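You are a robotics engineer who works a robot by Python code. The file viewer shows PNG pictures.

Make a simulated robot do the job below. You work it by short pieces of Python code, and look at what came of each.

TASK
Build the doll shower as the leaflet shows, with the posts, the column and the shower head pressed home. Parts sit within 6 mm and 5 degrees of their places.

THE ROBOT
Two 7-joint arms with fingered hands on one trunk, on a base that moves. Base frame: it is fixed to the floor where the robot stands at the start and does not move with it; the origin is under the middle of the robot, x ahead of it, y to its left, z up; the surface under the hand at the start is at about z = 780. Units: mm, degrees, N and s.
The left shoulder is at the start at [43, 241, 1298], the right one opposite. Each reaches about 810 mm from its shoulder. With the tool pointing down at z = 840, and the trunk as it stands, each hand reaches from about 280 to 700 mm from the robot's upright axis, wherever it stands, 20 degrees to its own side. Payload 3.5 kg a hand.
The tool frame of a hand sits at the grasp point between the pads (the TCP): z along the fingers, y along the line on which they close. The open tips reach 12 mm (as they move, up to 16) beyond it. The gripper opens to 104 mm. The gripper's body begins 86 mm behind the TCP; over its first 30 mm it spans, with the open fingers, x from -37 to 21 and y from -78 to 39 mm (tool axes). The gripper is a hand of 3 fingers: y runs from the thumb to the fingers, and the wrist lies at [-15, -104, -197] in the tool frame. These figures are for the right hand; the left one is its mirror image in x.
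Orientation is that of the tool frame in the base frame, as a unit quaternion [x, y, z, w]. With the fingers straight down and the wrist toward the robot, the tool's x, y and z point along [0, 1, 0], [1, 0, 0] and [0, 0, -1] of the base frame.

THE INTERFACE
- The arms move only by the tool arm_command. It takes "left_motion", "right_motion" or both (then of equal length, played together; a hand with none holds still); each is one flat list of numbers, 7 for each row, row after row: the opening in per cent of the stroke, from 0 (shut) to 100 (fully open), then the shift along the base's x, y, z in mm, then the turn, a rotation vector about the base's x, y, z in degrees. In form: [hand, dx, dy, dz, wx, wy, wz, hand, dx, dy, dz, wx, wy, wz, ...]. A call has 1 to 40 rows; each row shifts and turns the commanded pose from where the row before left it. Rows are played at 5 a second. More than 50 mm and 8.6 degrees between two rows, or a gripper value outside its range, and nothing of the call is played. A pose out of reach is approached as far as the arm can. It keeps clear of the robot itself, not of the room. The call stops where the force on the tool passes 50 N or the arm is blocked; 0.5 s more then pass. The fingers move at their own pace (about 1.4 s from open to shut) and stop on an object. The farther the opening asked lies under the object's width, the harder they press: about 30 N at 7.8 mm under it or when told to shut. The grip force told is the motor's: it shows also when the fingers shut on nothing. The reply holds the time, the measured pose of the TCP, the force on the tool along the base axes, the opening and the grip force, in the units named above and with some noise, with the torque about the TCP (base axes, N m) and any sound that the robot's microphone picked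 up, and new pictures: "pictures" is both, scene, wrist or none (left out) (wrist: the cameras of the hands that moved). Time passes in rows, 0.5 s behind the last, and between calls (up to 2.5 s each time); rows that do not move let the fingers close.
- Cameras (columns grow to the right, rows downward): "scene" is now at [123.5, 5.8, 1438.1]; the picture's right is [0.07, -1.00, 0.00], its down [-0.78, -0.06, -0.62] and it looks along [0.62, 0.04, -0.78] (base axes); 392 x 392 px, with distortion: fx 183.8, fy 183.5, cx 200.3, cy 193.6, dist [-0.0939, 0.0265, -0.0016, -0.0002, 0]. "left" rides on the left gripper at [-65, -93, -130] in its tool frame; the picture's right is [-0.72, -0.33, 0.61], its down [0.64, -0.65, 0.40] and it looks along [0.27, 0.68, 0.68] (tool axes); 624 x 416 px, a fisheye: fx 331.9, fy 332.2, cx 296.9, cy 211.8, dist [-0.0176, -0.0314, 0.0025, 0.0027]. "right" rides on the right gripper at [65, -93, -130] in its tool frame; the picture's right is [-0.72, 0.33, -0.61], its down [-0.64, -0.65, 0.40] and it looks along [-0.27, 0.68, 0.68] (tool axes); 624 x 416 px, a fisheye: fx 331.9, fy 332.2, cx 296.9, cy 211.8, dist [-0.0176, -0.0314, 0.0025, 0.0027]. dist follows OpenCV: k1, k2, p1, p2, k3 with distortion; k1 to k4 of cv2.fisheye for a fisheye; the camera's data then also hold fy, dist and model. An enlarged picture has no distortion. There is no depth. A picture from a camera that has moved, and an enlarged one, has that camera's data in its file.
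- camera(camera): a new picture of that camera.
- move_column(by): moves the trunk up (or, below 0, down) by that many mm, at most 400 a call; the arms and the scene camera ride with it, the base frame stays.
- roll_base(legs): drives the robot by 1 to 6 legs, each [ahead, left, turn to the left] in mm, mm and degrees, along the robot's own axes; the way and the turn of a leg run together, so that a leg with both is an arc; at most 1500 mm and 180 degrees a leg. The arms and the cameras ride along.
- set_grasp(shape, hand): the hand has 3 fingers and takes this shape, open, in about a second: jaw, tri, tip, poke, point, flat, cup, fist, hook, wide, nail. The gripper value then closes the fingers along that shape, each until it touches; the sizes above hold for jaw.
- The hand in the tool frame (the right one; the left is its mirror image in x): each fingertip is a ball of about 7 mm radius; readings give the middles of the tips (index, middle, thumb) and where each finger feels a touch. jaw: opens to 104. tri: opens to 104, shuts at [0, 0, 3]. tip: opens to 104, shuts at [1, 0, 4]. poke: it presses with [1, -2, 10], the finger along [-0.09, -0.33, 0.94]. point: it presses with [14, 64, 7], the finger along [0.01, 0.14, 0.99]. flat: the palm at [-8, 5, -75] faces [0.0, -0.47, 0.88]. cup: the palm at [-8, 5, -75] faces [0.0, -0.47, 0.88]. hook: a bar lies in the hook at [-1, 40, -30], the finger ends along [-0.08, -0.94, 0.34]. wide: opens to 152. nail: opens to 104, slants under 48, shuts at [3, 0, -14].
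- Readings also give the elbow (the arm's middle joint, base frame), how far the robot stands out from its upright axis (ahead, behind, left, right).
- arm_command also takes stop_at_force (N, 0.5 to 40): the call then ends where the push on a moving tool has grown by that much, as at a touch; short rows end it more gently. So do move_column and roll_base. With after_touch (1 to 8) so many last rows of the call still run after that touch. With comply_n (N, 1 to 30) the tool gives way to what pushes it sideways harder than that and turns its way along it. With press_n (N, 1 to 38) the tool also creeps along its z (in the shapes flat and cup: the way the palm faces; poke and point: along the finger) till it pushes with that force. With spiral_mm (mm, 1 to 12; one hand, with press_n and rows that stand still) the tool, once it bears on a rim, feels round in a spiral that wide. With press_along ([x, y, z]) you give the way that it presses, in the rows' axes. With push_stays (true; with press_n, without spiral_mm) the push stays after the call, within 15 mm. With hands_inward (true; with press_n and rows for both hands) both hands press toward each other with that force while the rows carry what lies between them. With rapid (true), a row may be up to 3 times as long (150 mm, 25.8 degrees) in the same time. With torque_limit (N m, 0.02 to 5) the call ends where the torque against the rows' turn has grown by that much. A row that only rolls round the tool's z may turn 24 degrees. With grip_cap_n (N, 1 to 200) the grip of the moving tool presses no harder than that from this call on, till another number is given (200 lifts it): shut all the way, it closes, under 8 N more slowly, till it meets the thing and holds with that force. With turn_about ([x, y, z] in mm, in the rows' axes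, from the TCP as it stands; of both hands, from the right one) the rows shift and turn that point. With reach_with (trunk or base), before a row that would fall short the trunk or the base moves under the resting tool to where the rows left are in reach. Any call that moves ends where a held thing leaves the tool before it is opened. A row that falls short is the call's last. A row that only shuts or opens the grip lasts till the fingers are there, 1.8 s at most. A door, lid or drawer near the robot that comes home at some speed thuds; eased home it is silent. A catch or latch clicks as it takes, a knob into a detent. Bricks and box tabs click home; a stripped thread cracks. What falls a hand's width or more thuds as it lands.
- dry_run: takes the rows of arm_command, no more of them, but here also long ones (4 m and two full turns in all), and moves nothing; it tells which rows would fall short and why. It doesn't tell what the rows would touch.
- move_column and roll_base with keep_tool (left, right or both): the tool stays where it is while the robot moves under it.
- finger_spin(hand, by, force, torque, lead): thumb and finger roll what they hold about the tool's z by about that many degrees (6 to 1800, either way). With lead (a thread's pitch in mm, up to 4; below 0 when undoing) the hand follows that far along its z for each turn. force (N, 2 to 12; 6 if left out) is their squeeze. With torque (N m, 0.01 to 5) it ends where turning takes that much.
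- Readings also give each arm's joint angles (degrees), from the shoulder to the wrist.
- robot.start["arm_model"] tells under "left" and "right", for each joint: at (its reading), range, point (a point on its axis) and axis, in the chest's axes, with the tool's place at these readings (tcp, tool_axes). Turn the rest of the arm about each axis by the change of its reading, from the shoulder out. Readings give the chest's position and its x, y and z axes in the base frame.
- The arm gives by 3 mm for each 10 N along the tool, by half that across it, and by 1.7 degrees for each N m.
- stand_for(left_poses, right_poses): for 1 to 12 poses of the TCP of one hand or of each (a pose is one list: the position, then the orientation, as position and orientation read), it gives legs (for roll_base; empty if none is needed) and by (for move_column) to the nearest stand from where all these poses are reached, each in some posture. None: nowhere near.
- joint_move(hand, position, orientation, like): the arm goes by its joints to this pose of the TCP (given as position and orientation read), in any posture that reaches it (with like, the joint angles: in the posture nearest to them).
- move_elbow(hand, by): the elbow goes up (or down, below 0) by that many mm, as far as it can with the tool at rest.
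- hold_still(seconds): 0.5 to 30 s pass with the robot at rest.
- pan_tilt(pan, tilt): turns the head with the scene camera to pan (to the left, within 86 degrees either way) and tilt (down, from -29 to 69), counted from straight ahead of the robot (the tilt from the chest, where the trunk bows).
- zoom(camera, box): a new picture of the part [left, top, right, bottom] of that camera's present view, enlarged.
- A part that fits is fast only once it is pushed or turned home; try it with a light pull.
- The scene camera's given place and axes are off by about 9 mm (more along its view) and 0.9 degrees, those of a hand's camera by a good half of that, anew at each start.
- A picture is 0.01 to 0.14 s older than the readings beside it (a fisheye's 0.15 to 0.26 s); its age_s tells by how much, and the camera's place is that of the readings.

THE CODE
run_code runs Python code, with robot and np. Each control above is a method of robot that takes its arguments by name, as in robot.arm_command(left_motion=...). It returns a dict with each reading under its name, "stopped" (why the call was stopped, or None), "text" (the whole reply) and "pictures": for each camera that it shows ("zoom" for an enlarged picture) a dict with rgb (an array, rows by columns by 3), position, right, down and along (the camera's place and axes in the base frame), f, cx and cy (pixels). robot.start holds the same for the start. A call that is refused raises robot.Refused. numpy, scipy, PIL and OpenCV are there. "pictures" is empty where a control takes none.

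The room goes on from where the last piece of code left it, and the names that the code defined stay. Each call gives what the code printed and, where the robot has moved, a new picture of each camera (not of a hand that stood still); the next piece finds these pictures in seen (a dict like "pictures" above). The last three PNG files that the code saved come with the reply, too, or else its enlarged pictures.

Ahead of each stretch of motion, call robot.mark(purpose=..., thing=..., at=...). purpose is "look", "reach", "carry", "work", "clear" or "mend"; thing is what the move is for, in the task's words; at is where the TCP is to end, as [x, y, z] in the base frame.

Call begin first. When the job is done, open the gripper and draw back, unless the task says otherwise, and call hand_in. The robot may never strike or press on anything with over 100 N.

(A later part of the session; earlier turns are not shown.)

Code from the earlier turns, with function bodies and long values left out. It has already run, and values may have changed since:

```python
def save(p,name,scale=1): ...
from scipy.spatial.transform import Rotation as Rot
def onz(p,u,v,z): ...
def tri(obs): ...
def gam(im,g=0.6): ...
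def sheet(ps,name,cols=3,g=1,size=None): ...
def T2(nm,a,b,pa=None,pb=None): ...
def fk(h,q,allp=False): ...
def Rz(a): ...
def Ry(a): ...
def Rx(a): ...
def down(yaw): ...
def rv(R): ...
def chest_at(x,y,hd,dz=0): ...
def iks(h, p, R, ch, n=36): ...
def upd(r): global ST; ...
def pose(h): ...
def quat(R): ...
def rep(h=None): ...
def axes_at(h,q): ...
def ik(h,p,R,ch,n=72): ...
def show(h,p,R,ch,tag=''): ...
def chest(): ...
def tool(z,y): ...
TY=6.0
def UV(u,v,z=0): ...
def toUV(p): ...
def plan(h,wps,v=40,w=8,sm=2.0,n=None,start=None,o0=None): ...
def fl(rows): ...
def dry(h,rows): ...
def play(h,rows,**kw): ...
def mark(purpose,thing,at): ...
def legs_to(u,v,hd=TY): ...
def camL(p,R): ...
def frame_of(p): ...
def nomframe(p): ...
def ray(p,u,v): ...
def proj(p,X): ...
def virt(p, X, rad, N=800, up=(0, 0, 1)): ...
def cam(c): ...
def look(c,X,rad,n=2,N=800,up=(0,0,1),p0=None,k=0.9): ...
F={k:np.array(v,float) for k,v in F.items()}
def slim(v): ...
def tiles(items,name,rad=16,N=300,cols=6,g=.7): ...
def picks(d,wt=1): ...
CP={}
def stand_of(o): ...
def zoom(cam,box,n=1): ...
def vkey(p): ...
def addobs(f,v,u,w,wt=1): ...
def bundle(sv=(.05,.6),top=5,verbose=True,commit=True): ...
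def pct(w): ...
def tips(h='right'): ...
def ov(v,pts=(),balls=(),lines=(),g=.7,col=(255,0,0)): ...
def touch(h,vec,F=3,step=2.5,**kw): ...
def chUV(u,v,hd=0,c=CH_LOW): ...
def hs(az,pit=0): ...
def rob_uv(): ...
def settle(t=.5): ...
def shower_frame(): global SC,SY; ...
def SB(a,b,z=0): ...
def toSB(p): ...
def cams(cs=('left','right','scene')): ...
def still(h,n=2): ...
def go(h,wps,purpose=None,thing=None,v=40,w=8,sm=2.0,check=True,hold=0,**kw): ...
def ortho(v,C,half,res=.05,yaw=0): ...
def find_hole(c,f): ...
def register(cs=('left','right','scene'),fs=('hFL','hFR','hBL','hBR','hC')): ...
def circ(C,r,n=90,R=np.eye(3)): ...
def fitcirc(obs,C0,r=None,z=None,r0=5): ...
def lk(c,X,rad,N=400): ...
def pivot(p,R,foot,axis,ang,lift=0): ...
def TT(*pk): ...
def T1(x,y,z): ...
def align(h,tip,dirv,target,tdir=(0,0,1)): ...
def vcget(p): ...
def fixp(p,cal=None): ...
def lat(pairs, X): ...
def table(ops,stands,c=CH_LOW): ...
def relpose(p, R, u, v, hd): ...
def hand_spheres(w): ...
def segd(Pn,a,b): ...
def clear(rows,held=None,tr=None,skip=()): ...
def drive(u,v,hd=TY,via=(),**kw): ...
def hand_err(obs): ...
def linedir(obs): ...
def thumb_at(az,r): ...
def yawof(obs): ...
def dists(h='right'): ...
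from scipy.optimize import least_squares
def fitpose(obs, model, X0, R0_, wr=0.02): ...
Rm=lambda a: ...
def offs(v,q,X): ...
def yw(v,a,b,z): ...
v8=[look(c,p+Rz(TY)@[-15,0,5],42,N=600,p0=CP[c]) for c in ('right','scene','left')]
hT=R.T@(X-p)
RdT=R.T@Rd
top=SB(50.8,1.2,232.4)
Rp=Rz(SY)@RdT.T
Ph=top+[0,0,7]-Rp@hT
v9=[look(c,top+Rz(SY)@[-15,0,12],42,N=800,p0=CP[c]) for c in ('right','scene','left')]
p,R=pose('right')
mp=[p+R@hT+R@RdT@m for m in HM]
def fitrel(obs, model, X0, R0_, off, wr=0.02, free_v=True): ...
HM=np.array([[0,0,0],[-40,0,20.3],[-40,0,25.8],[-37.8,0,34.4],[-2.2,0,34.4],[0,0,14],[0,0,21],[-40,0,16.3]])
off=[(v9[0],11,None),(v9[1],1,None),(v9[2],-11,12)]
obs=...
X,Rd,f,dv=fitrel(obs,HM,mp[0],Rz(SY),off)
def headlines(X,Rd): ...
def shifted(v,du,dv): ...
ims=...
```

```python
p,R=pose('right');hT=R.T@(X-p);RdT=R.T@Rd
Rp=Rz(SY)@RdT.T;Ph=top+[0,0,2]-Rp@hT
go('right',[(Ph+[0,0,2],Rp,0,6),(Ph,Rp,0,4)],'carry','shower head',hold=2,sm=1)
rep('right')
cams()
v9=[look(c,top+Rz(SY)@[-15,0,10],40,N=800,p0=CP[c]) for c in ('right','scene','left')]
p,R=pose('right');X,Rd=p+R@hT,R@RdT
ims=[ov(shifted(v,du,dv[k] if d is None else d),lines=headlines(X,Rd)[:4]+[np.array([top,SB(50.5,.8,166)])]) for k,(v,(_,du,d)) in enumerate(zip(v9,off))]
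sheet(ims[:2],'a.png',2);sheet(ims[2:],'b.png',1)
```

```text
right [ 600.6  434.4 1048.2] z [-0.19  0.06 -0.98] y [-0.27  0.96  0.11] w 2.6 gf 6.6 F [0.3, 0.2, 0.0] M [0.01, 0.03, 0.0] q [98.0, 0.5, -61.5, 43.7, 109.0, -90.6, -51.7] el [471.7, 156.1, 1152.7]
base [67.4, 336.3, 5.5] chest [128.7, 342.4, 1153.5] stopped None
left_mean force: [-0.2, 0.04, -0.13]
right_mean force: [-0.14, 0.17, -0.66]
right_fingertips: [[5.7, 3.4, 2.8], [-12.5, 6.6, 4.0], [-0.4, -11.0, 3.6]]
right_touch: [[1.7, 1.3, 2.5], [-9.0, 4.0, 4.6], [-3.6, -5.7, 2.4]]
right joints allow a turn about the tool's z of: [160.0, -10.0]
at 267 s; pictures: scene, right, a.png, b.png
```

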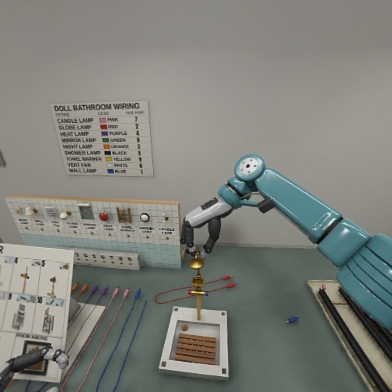

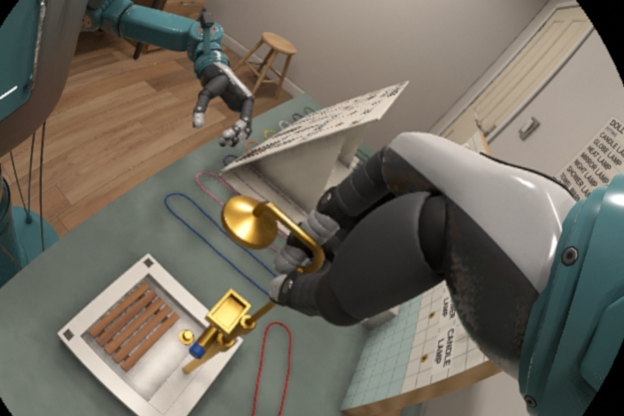

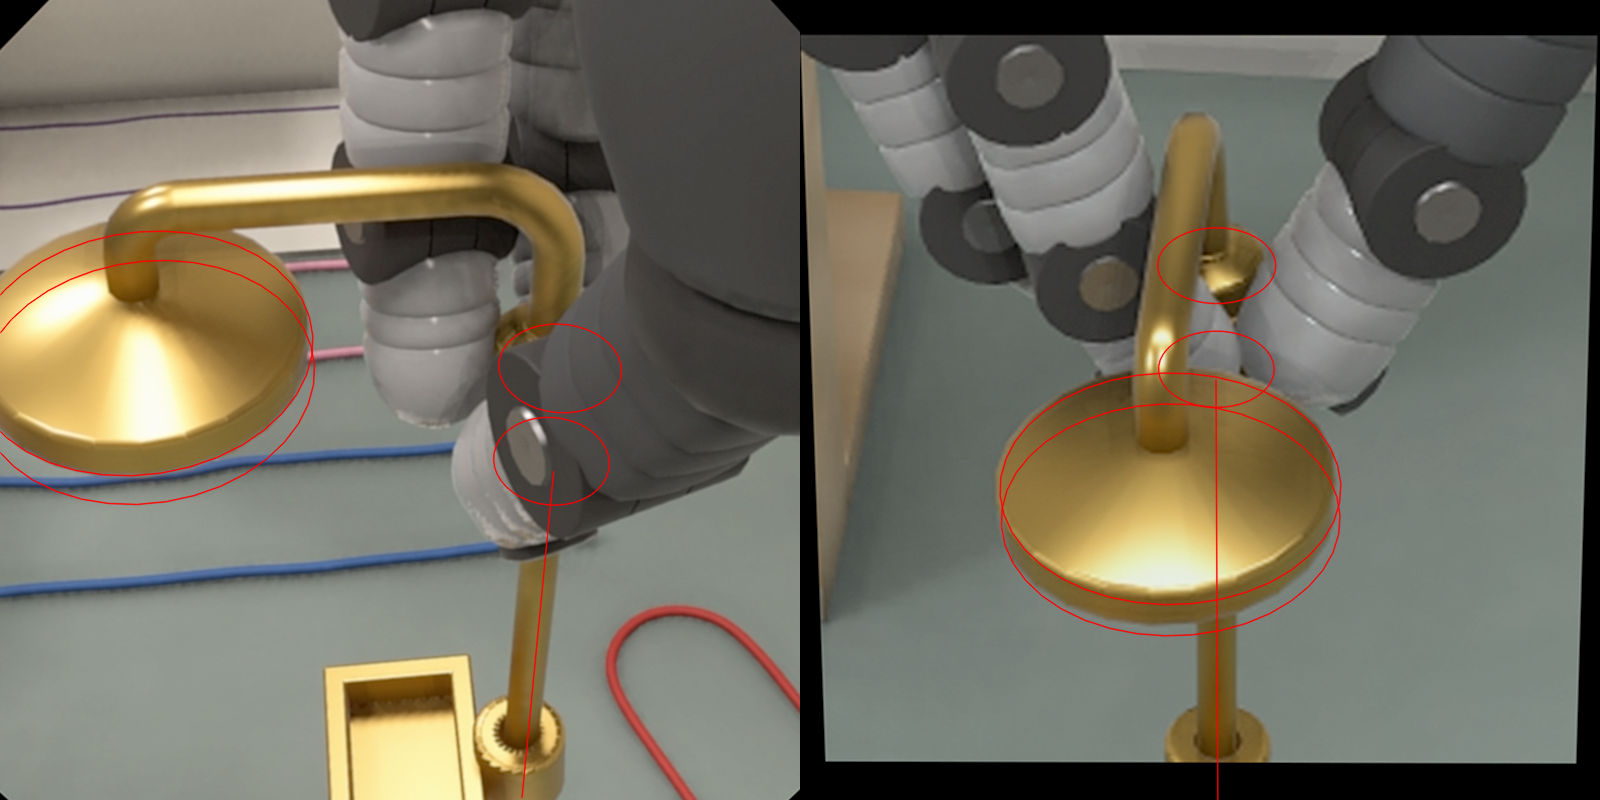

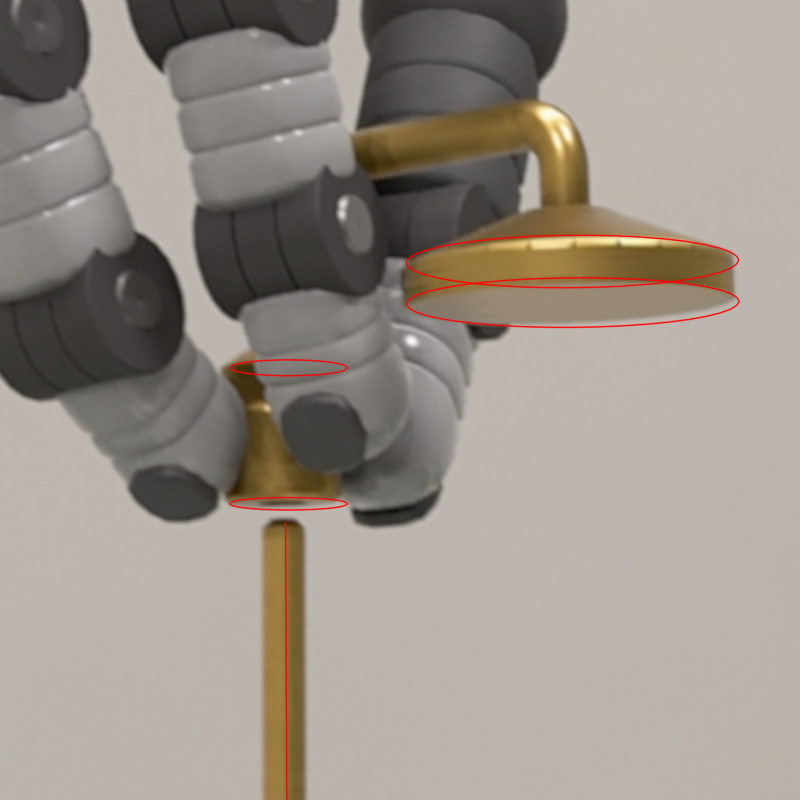

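```python
p,R=pose('right');pH0=p.copy()
mark('work','shower head',p+[0,0,-11])
r=touch('right',[0,-0.3,-13],F=4,step=2)
rep('right')
cams()
v9=[look(c,top+Rz(SY)@[-15,0,4],40,N=800,p0=CP[c]) for c in ('right','scene','left')]
p,R=pose('right');X,Rd=p+R@hT,R@RdT;print(toSB(X))
ims=[ov(shifted(v,du,dv[k] if d is None else d),lines=headlines(X,Rd)[:4]+[np.array([top,SB(50.5,.8,166)])]) for k,(v,(_,du,d)) in enumerate(zip(v9,off))]
sheet(ims[1:],'a.png',2)
```

```text
STOPPED: stopped in row 6 (right hand): the force on the tool changed by as much as was asked; the commanded pose now lies on the row's line, as far along as the tool got
right [ 600.4  435.1 1042.4] z [-0.19  0.06 -0.98] y [-0.27  0.96  0.11] w 2.8 gf 7.4 F [-0.1, 0.0, 0.6] M [0.01, -0.02, 0.06] q [97.1, 0.7, -61.5, 44.5, 108.4, -90.1, -51.7] el [470.2, 153.7, 1148.0]
base [67.4, 336.3, 5.5] chest [128.6, 342.4, 1153.4] stopped stopped in row 6 (right hand): the force on the tool changed by as much as was asked; the commanded pose now lies on the row's line, as far along as the tool got
right_fingertips: [[5.7, 3.4, 2.8], [-12.5, 6.6, 4.0], [0.0, -10.6, 2.9]]
right_touch: [[0.3, 1.6, 2.6], [-8.2, 3.0, 3.9], [-2.8, -5.4, 1.7]]
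right joints allow a turn about the tool's z of: [160.0, -10.0]
stopped in row 6 (right hand): the force on the tool changed by as much as was asked; the commanded pose now lies on the row's line, as far along as the tool got
[ 50.3    1.83 228.46]
at 269 s; pictures: scene, right, a.png
```

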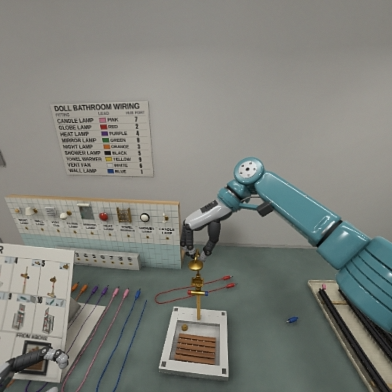

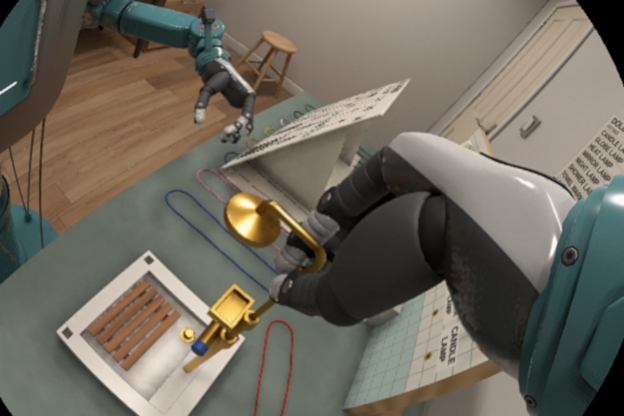

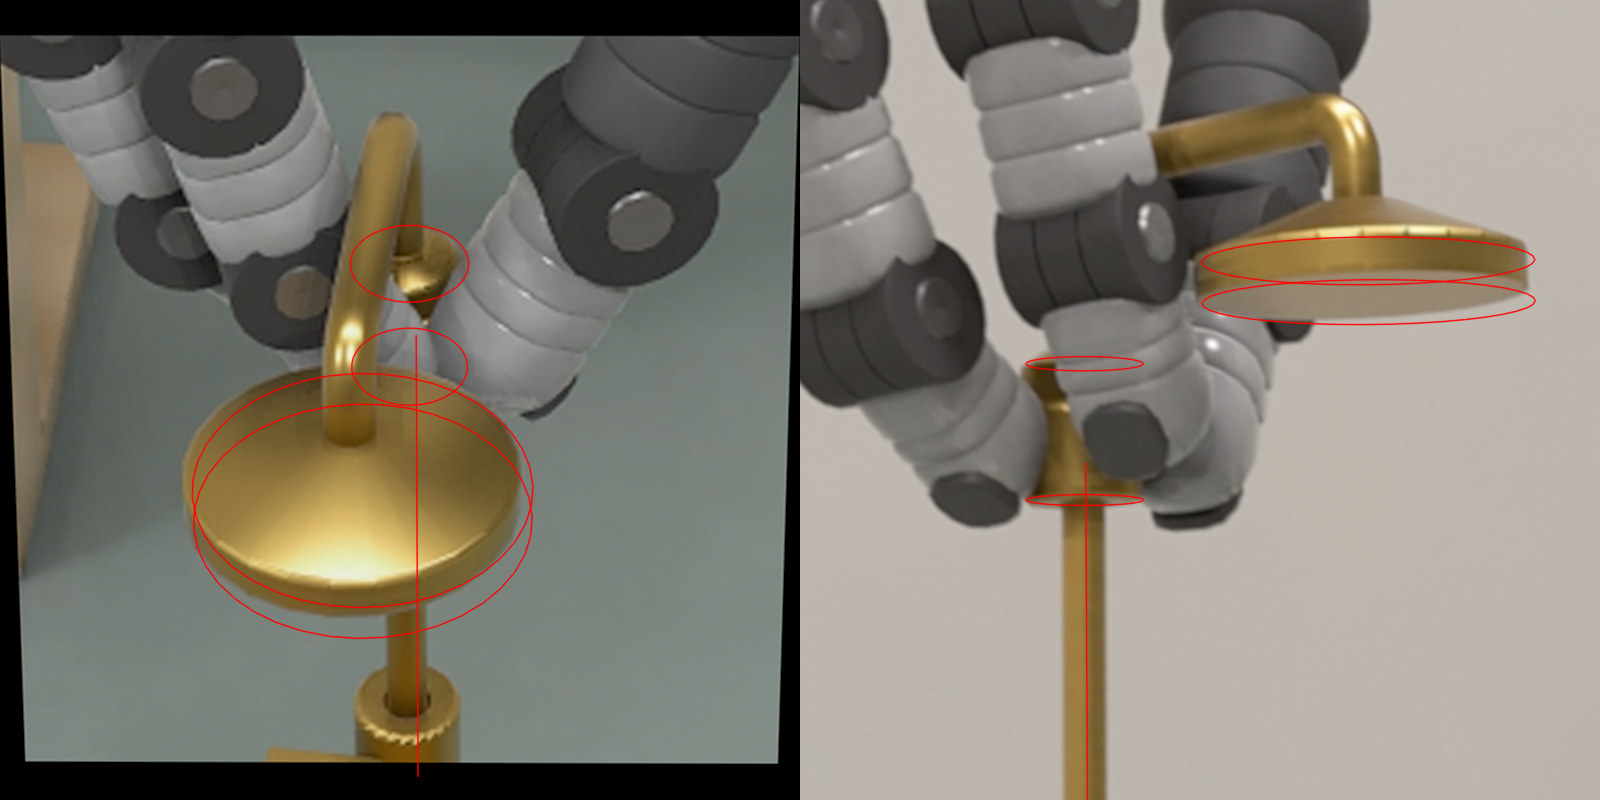

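```python
p,R=pose('right');X=p+R@hT
Q=Rz(SY)@Rz(1.5)@Ry(-1.2)@Rz(-SY)
Xn=np.r_[SB(50,0.2,0)[:2],X[2]]
pn=Xn+Q@(p-X);d=pn-p;w=rv(Q) if False else np.degrees(Rot.from_matrix(Q).as_rotvec())
mark('work','shower head',pn+[0,0,-5])
r=play('right',[[0,*(d/2),*(w/2)]]*2+[[0]*7]*1,grip_cap_n=11)
r=play('right',[[0]*7]*10,press_n=17,press_along=[0,0,-1])
rep('right')
cams()
v9=[look(c,top+Rz(SY)@[-15,0,4],40,N=800,p0=CP[c]) for c in ('right','scene','left')]
p,R=pose('right');X,Rd=p+R@hT,R@RdT;print(toSB(X))
ims=[ov(shifted(v,du,dv[k] if d is None else d),lines=headlines(SB(50,0,228.5),Rz(SY))[:4]+[np.array([SB(50,0,232.4),SB(50,0,166)])]) for k,(v,(_,du,d)) in enumerate(zip(v9,off))]
sheet(ims[1:],'a.png',2)
```

```text
right [ 601.8  433.2 1015.2] z [-0.17  0.06 -0.98] y [-0.31  0.95  0.11] w 1.7 gf 11.2 F [0.5, 0.4, 2.4] M [0.07, -0.01, -0.01] q [94.0, 1.4, -61.6, 46.2, 106.9, -89.0, -54.7] el [469.8, 148.3, 1134.0]
base [67.4, 336.3, 5.5] chest [128.3, 342.3, 1153.5] stopped None
left_mean force: [-0.09, 0.03, 0.1]
right_mean force: [0.12, -0.06, 5.47]
right_fingertips: [[6.4, 3.0, 1.9], [-11.5, 4.5, 3.0], [1.1, -4.2, 0.6]]
right_touch: [-, [-6.7, 0.2, 3.9], -]
right joints allow a turn about the tool's z of: [170.0, -10.0]
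heard: snap
[ 51.74  -0.02 201.35]
at 272 s; pictures: scene, right, a.png
```

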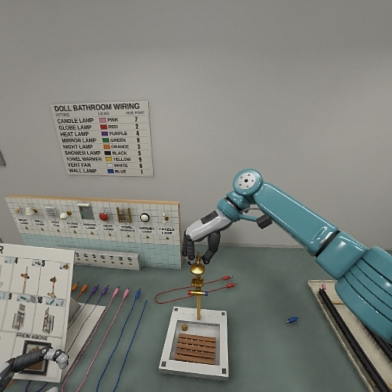

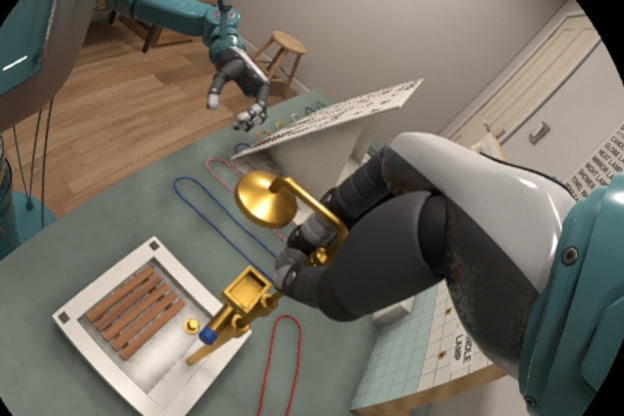

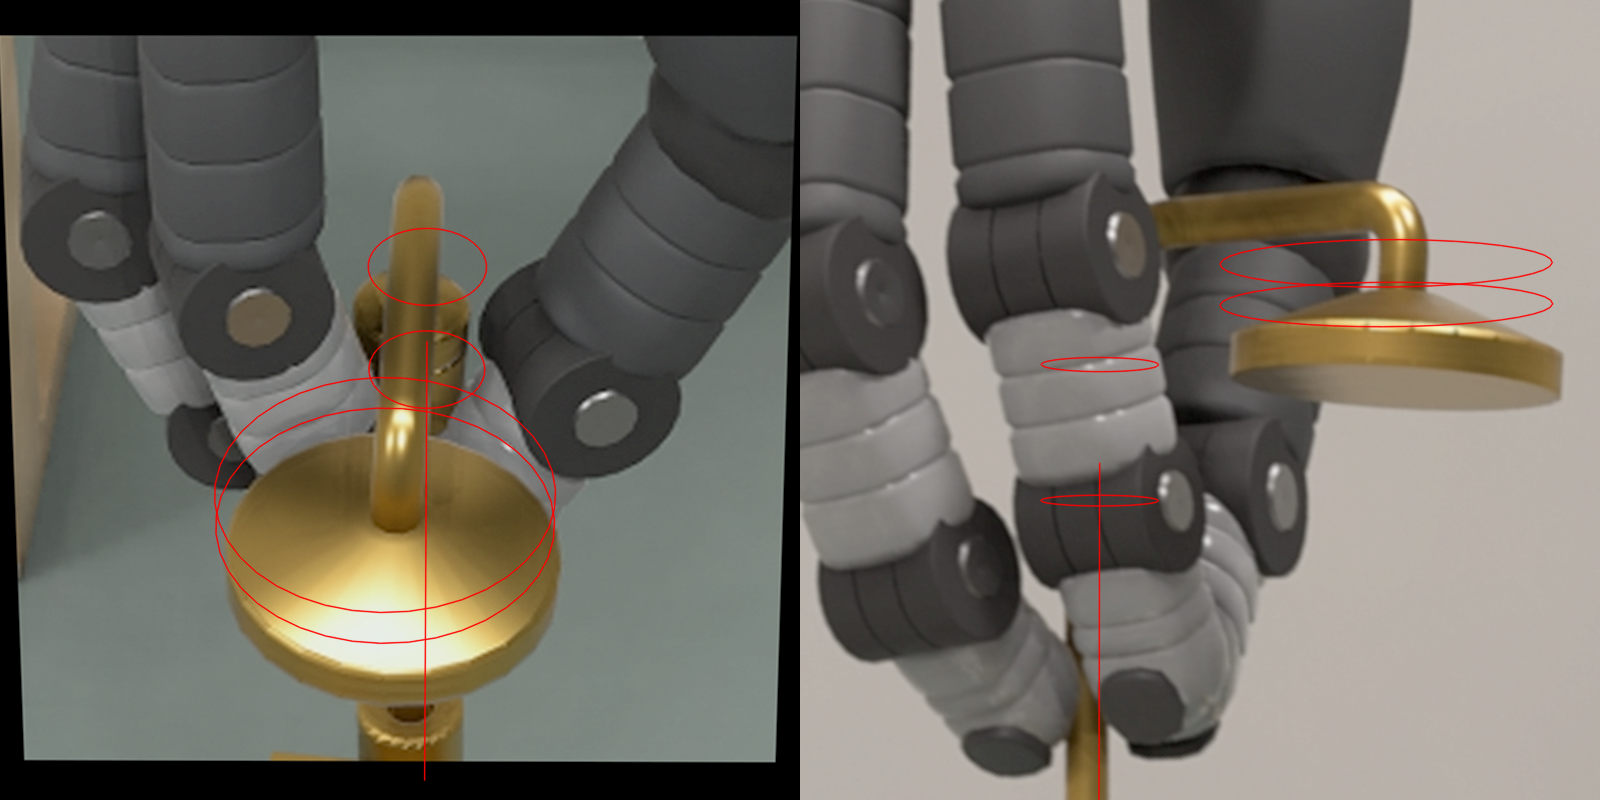

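```python
p,R=pose('right')
mark('work','shower head',p+[0,0,22])
play('right',[[pct(24),0,0,0,0,0,0]])
play('right',[[pct(24),-0.5,0,7,0,0,0]]*3+[[pct(24),0,0,0,0,0,0]]*2)
rep('right')
cams()
v9=[look(c,top+Rz(SY)@[-15,0,0],40,N=800,p0=CP[c]) for c in ('right','scene','left')]
ims=[ov(shifted(v,du,dv[k] if d is None else d),lines=headlines(SB(50,0,222.5),Rz(SY))[:4]+[np.array([SB(50,0,232.4),SB(50,0,166)])]) for k,(v,(_,du,d)) in enumerate(zip(v9,off))]
sheet(ims[1:],'a.png',2);sheet(ims[:1],'b.png',1)
```

```text
right [ 600.3  433.2 1035. ] z [-0.17  0.06 -0.98] y [-0.31  0.95  0.11] w 23.1 gf 0.1 F [-0.5, 0.4, 0.3] M [-0.01, 0.02, -0.03] q [95.8, 1.1, -60.7, 45.9, 107.2, -90.5, -53.4] el [470.2, 154.6, 1144.3]
base [67.4, 336.3, 5.5] chest [128.6, 342.4, 1153.5] stopped None
left_mean force: [0.37, -0.34, 0.06]
right_mean force: [-0.12, -0.26, 0.42]
right_fingertips: [[5.7, 18.9, 4.2], [-10.8, 18.8, 4.2], [0.4, -19.7, 1.9]]
right joints allow a turn about the tool's z of: [170.0, -10.0]
at 275 s; pictures: scene, right, a.png, b.png
```

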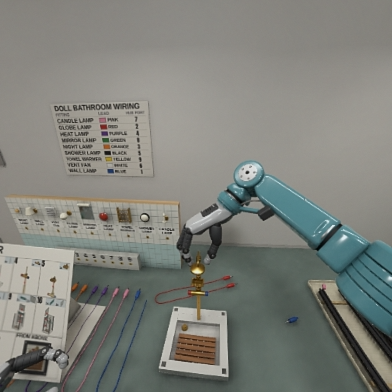

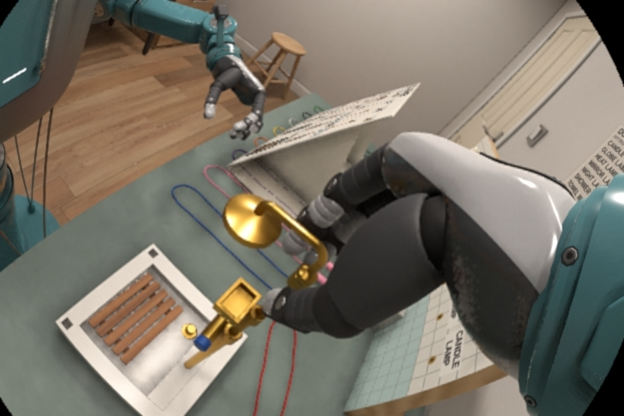

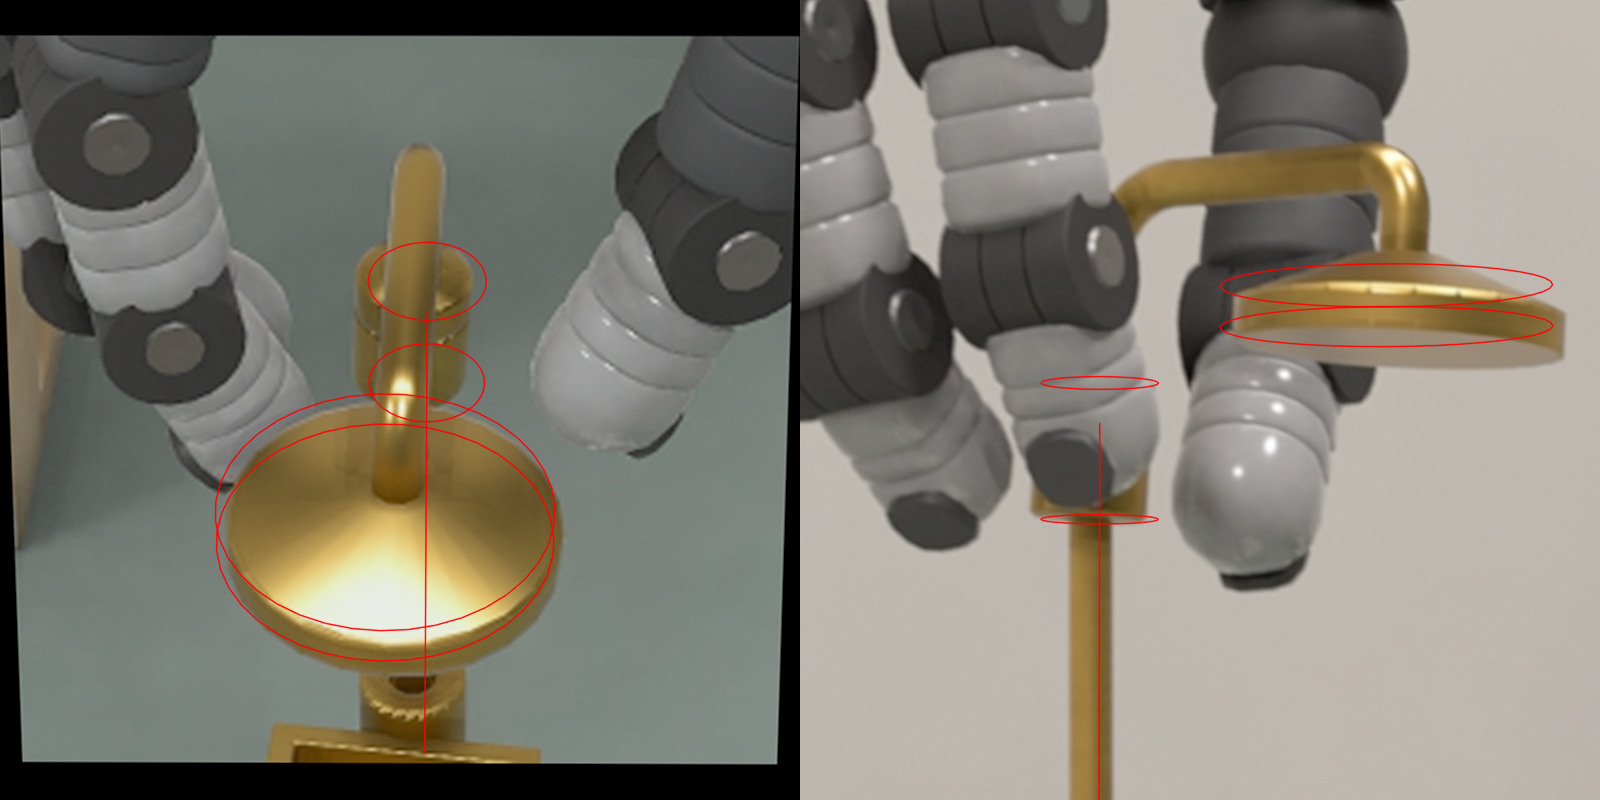

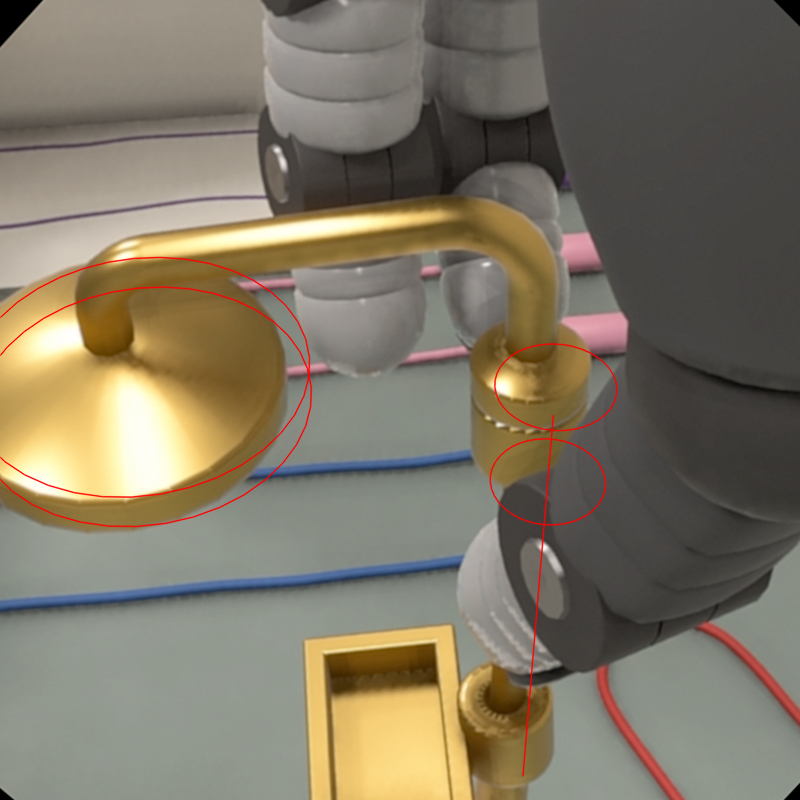

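```python
HM=np.array([[0,0,0],[-40,0,20.0],[-40,0,25.8],[-37.8,0,33.4],[-2.2,0,33.4],[0,0,14],[0,0,21],[-40,0,16.3]])
off=[(v9[0],-14,None),(v9[1],-12,None),(v9[2],-20,12)]
obs=[(0,530,362,5,1),(0,106,340,2,1),(0,515,228,4,.4),(0,103,268,3,.4),(1,414,278,5,1),(1,409,372,0,.7),(1,394,526,1,1),(1,397,487,2,1),(1,419,163,4,.4),(1,398,398,3,.4),(2,289,513,0,1),(2,598,311,1,1),(2,598,345,7,1),(2,605,255,2,1),(2,595,168,3,.4)]
X,Rd,f,dv=fitrel(obs,HM,SB(50,0,223),Rz(SY),off);print(toSB(X),Rot.from_matrix(Rz(-SY)@Rd).as_euler('xyz',degrees=True),np.round(f),dv)
ims=[ov(shifted(v,du,dv[k] if d is None else d),lines=headlines(X,Rd)) for k,(v,du,d) in enumerate(off)]
sheet(ims[1:],'a.png',2);sheet(ims[:1],'b.png',1)
p,R=pose('right');print(R.T@(X+[0,0,7]-p))
```

```text
[ 50.41   0.23 222.83] [ 1.72 -3.11  2.89] [-2.  1. -5. -1. -4. -3.  3.  3.  2. -1.  2.  1.  3.  1.  1. -1.  1. -5.  2.  6. -3.  3. -0. -1. -2.  3. -4. -5. -3.  2.  0. -0.  0. -0.  0.  0.] [-5.82  0.61  0.  ]
[-4.47 -0.59  1.03]
at 275 s; pictures: a.png, b.png
```

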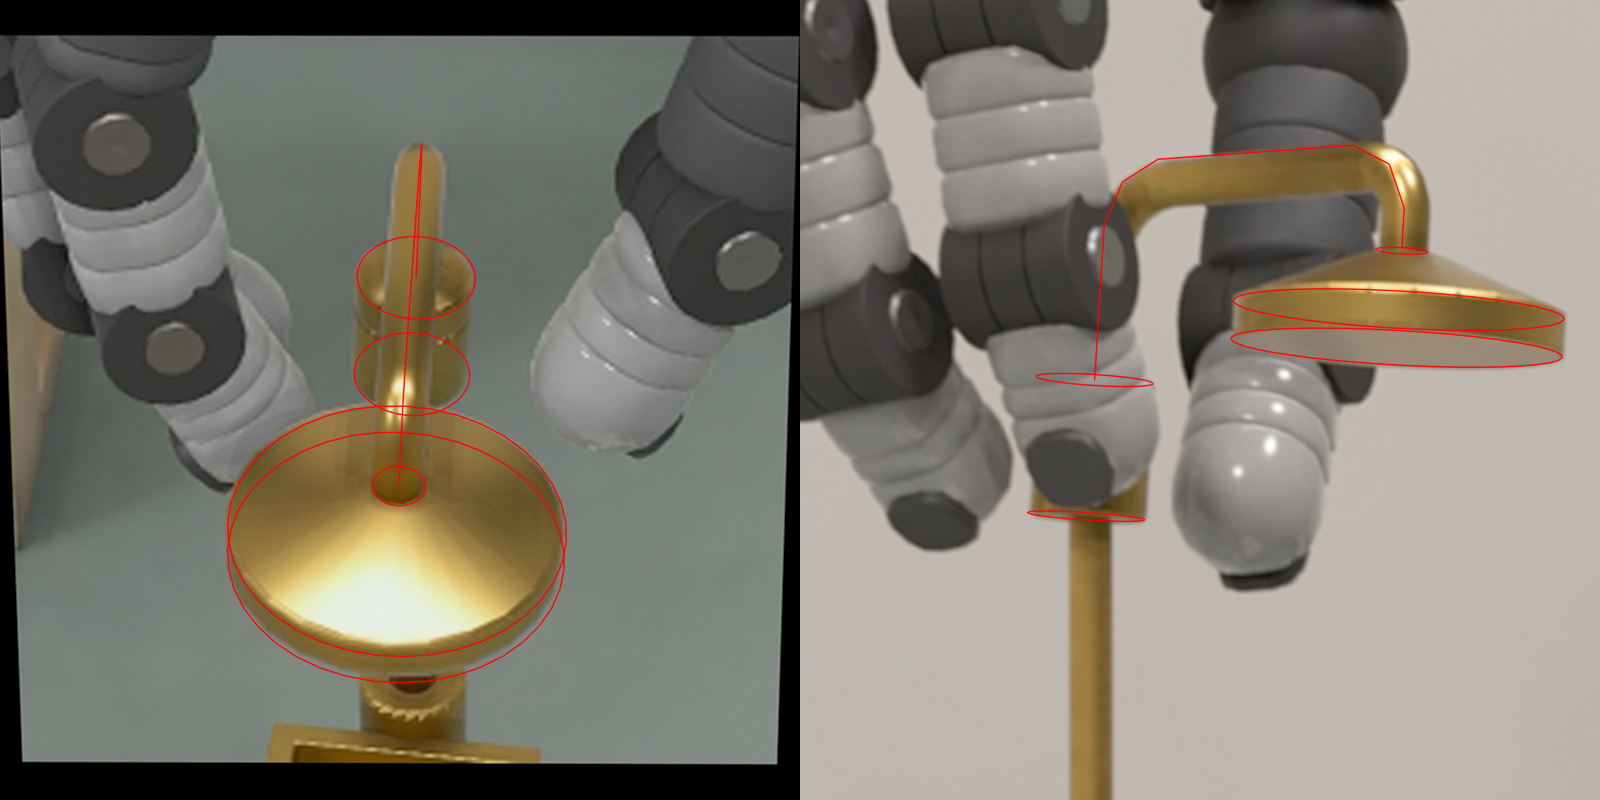

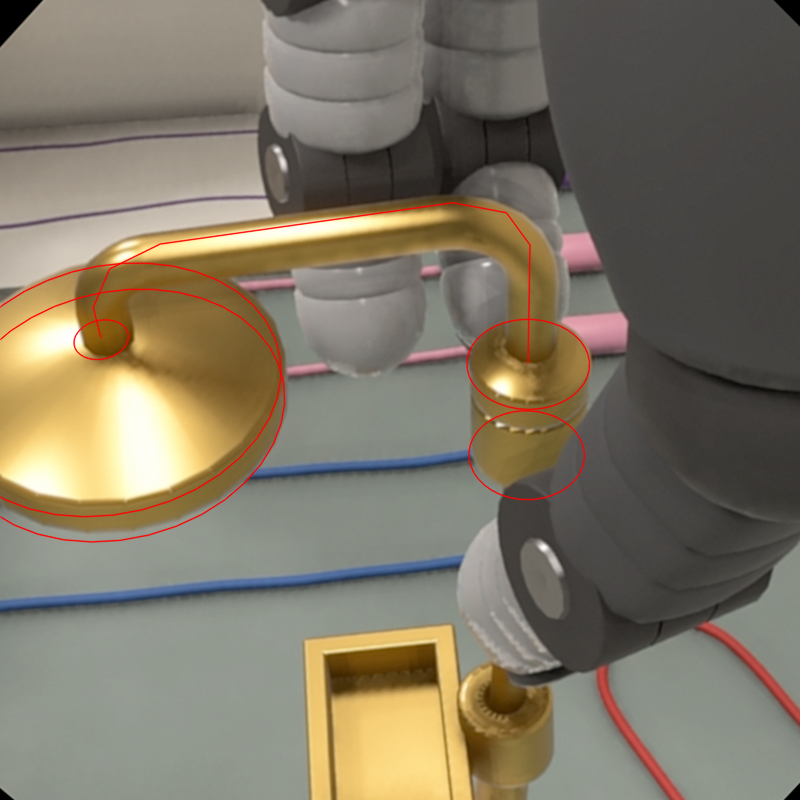

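```python
Xc=X.copy();Rd0=Rd.copy()
p,R=pose('right');d=Xc+[0,0,7]-R@[-3.2,-0.6,3.2]-p
mark('work','shower head',p+d)
play('right',[[pct(20),*d,0,0,0],[0,0,0,0,0,0,0],[0,0,0,0,0,0,0]],grip_cap_n=6)
rep('right')
p,R=pose('right');Q=Rz(SY)@Rd0.T;piv=Xc+[0,0,5]
d=piv+Q@(p-piv)-p+Rz(SY)@[-0.3,-1.2,0];w=np.degrees(Rot.from_matrix(Q).as_rotvec())
play('right',[[0,*(d/2),*(w/2)]]*2)
r=play('right',[[0,0,0,0.8,0,0,0]]*4,stop_at_force=3)
rep('right')
cams()
v9=[look(c,top+Rz(SY)@[-15,0,0],40,N=800,p0=CP[c]) for c in ('right','scene','left')]
ims=[ov(shifted(v,du,dv_),lines=headlines(SB(50,0,222.8),Rz(SY))[:4]+[np.array([SB(50,0,232.4),SB(50,0,166)])]) for v,du,dv_ in zip(v9,(0,0,-11),(0,0,12))]
sheet(ims[1:],'a.png',2);sheet(ims[:1],'b.png',1)
```

```text
right [ 599.8  432.6 1036.6] z [-0.17  0.06 -0.98] y [-0.3   0.95  0.11] w 4.0 gf 3.3 F [-0.2, 0.2, 0.5] M [0.04, 0.0, -0.04] q [96.2, 0.8, -60.6, 45.1, 107.2, -90.7, -53.6] el [470.7, 155.1, 1147.1]
base [67.4, 336.3, 5.5] chest [128.6, 342.3, 1153.5] stopped None
left_mean force: [-0.15, 0.34, -0.14]
right_mean force: [-0.09, -0.4, 0.46]
right_fingertips: [[6.1, 4.0, 4.1], [-10.8, 10.2, 3.7], [0.5, -12.0, 3.7]]
right_touch: [[1.4, 1.0, 1.2], [-6.6, 5.4, 3.9], [-3.2, -5.9, 3.4]]
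right joints allow a turn about the tool's z of: [170.0, -10.0]
STOPPED: stopped in row 4 (right hand): the force on the tool changed by as much as was asked; the commanded pose now lies on the row's line, as far along as the tool got
right [ 601.   431.7 1037.1] z [-0.21  0.03 -0.98] y [-0.25  0.96  0.09] w 2.2 gf 6.3 F [0.4, 0.5, -1.6] M [0.0, -0.03, 0.0] q [97.1, -0.5, -60.8, 41.9, 107.0, -91.8, -50.7] el [469.4, 160.9, 1150.2]
base [67.4, 336.3, 5.5] chest [128.8, 342.4, 1153.5] stopped stopped in row 4 (right hand): the force on the tool changed by as much as was asked; the commanded pose now lies on the row's line, as far along as the tool got
right_fingertips: [[6.5, 2.0, 2.3], [-10.6, 8.1, 3.3], [0.5, -9.7, 2.9]]
right_touch: [[0.5, 1.3, 2.3], [-8.3, 5.1, 3.9], [-2.4, -5.1, 2.8]]
right joints allow a turn about the tool's z of: [160.0, -10.0]
stopped in row 4 (right hand): the force on the tool changed by as much as was asked; the commanded pose now lies on the row's line, as far along as the tool got
at 279 s; pictures: scene, right, a.png, b.png
```

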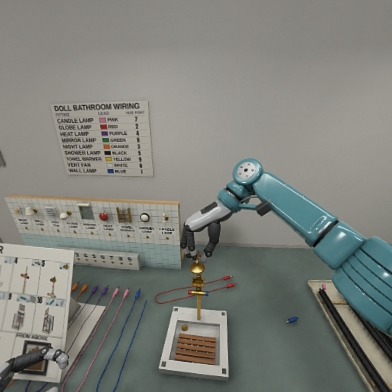

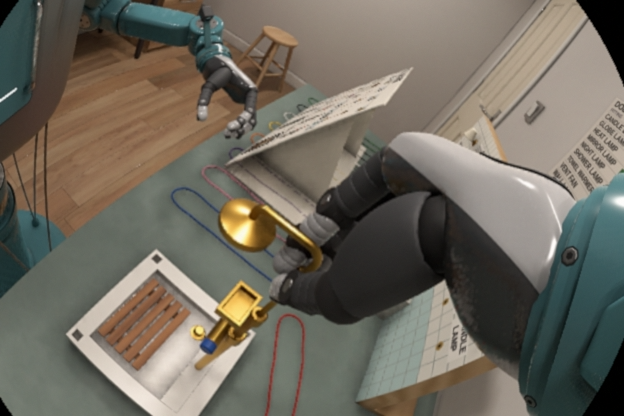

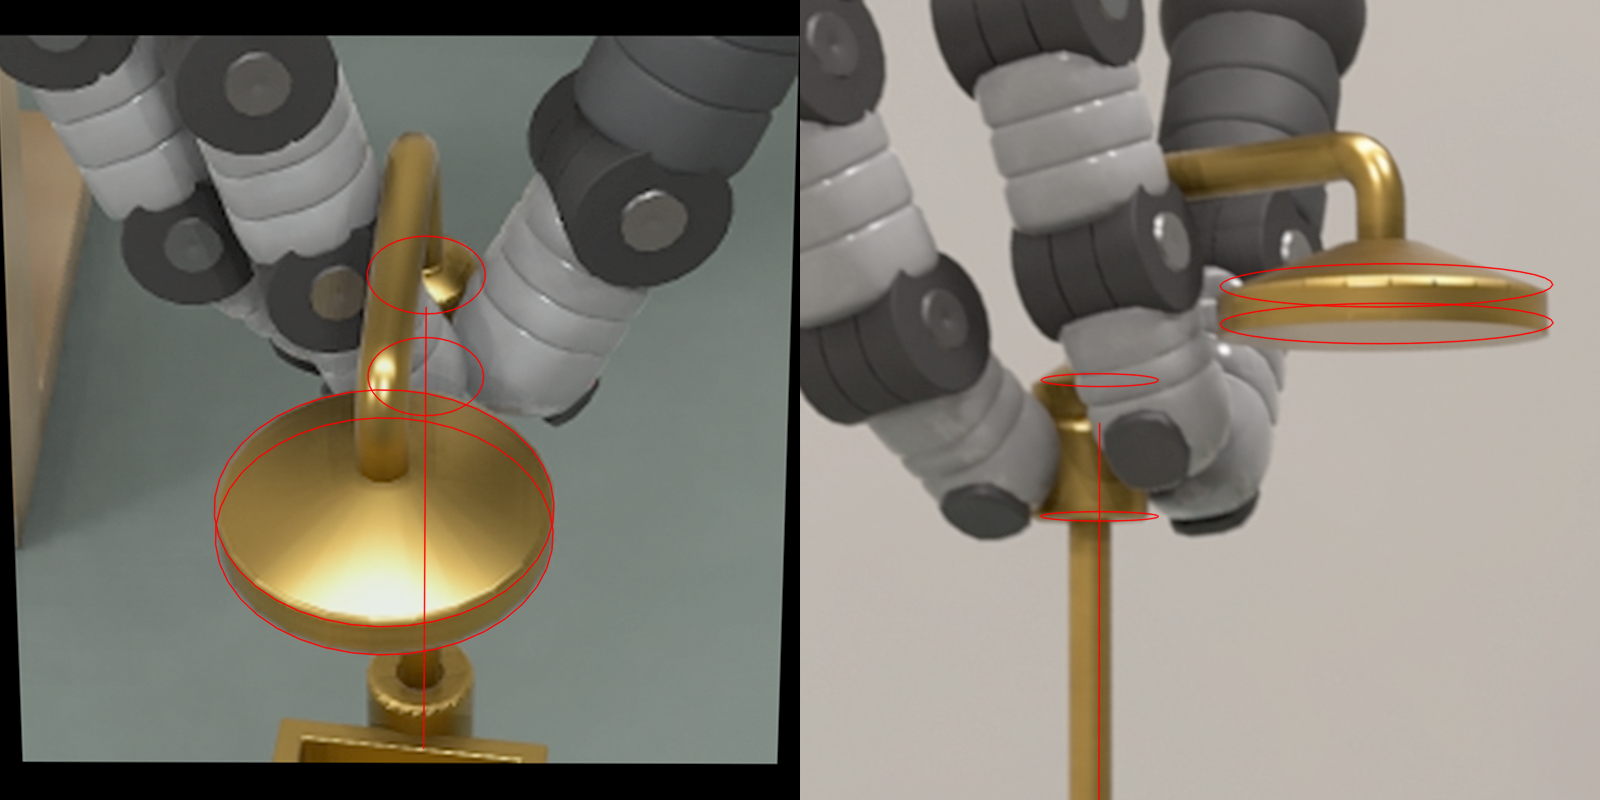

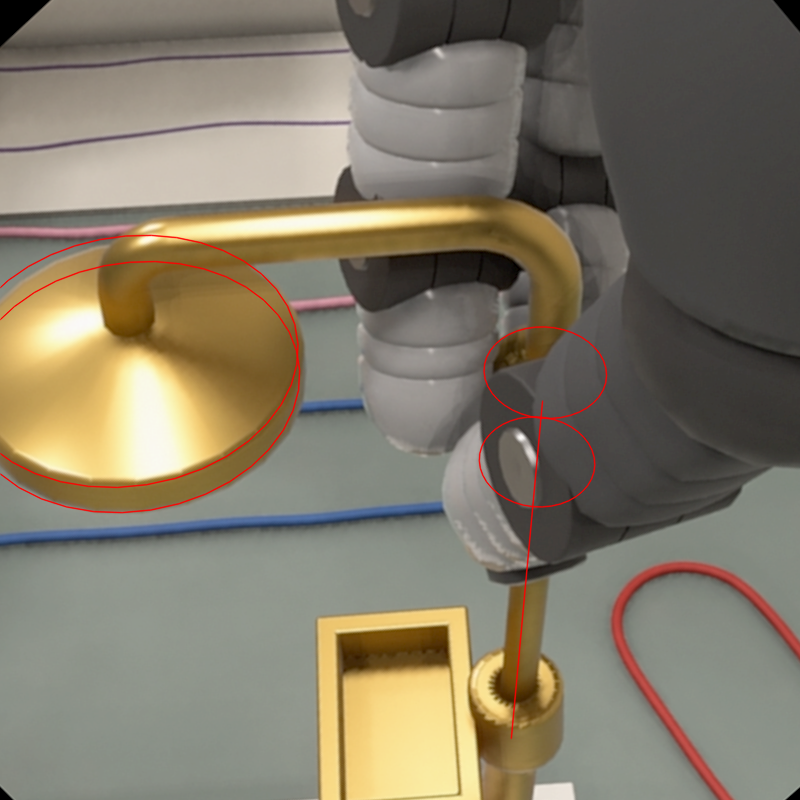

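```python
p,R=pose('right')
mark('clear','shower head',UV(680,120,1000))
play('right',[[pct(30),0,0,-0.7,0,0,0]])
wps=[(p+[0,0,48],R,pct(34),20),(p+Rz(SY)@[0,-70,52],down(TY+90),pct(36),35),(UV(690,130,1000),down(TY+45),pct(36))]
go('right',wps,'clear','shower head',hold=2)
rep('right')
cams()
v9=[look(c,SB(32,0,238),36,N=600,p0=CP[c]) for c in ('right','scene','left')]
ims=[ov(shifted(v,du,dv_),lines=headlines(SB(50,0,222.8),Rz(SY))[:4]+[np.array([SB(50,0,232.4),SB(50,0,166)])]) for v,du,dv_ in zip(v9,(0,0,-9),(0,0,10))]
sheet(ims,'a.png',3)
v10=[look(c,F['soap'],55,N=600,p0=CP[c]) for c in ('right','scene','left')]
sheet(v10,'b.png',3,g=.7)
```

```text
right [ 671.7  202.6 1000. ] z [ 0.    0.01 -1.  ] y [0.63 0.77 0.  ] w 34.4 gf 0.0 F [1.3, -0.3, 1.4] M [0.01, 0.04, -0.03] q [87.4, 45.0, -62.3, 91.0, 83.0, -71.4, -2.8] el [421.7, -66.3, 1114.3]
base [67.4, 336.3, 5.5] chest [128.7, 342.4, 1153.3] stopped None
left_mean force: [-0.01, -0.1, -0.16]
right_mean force: [0.23, -0.01, 0.1]
right_fingertips: [[5.3, 25.4, 4.9], [-10.8, 24.9, 4.2], [0.1, -25.0, 3.3]]
right joints allow a turn about the tool's z of: [170.0, -80.0]
at 284 s; pictures: scene, right, a.png, b.png
```

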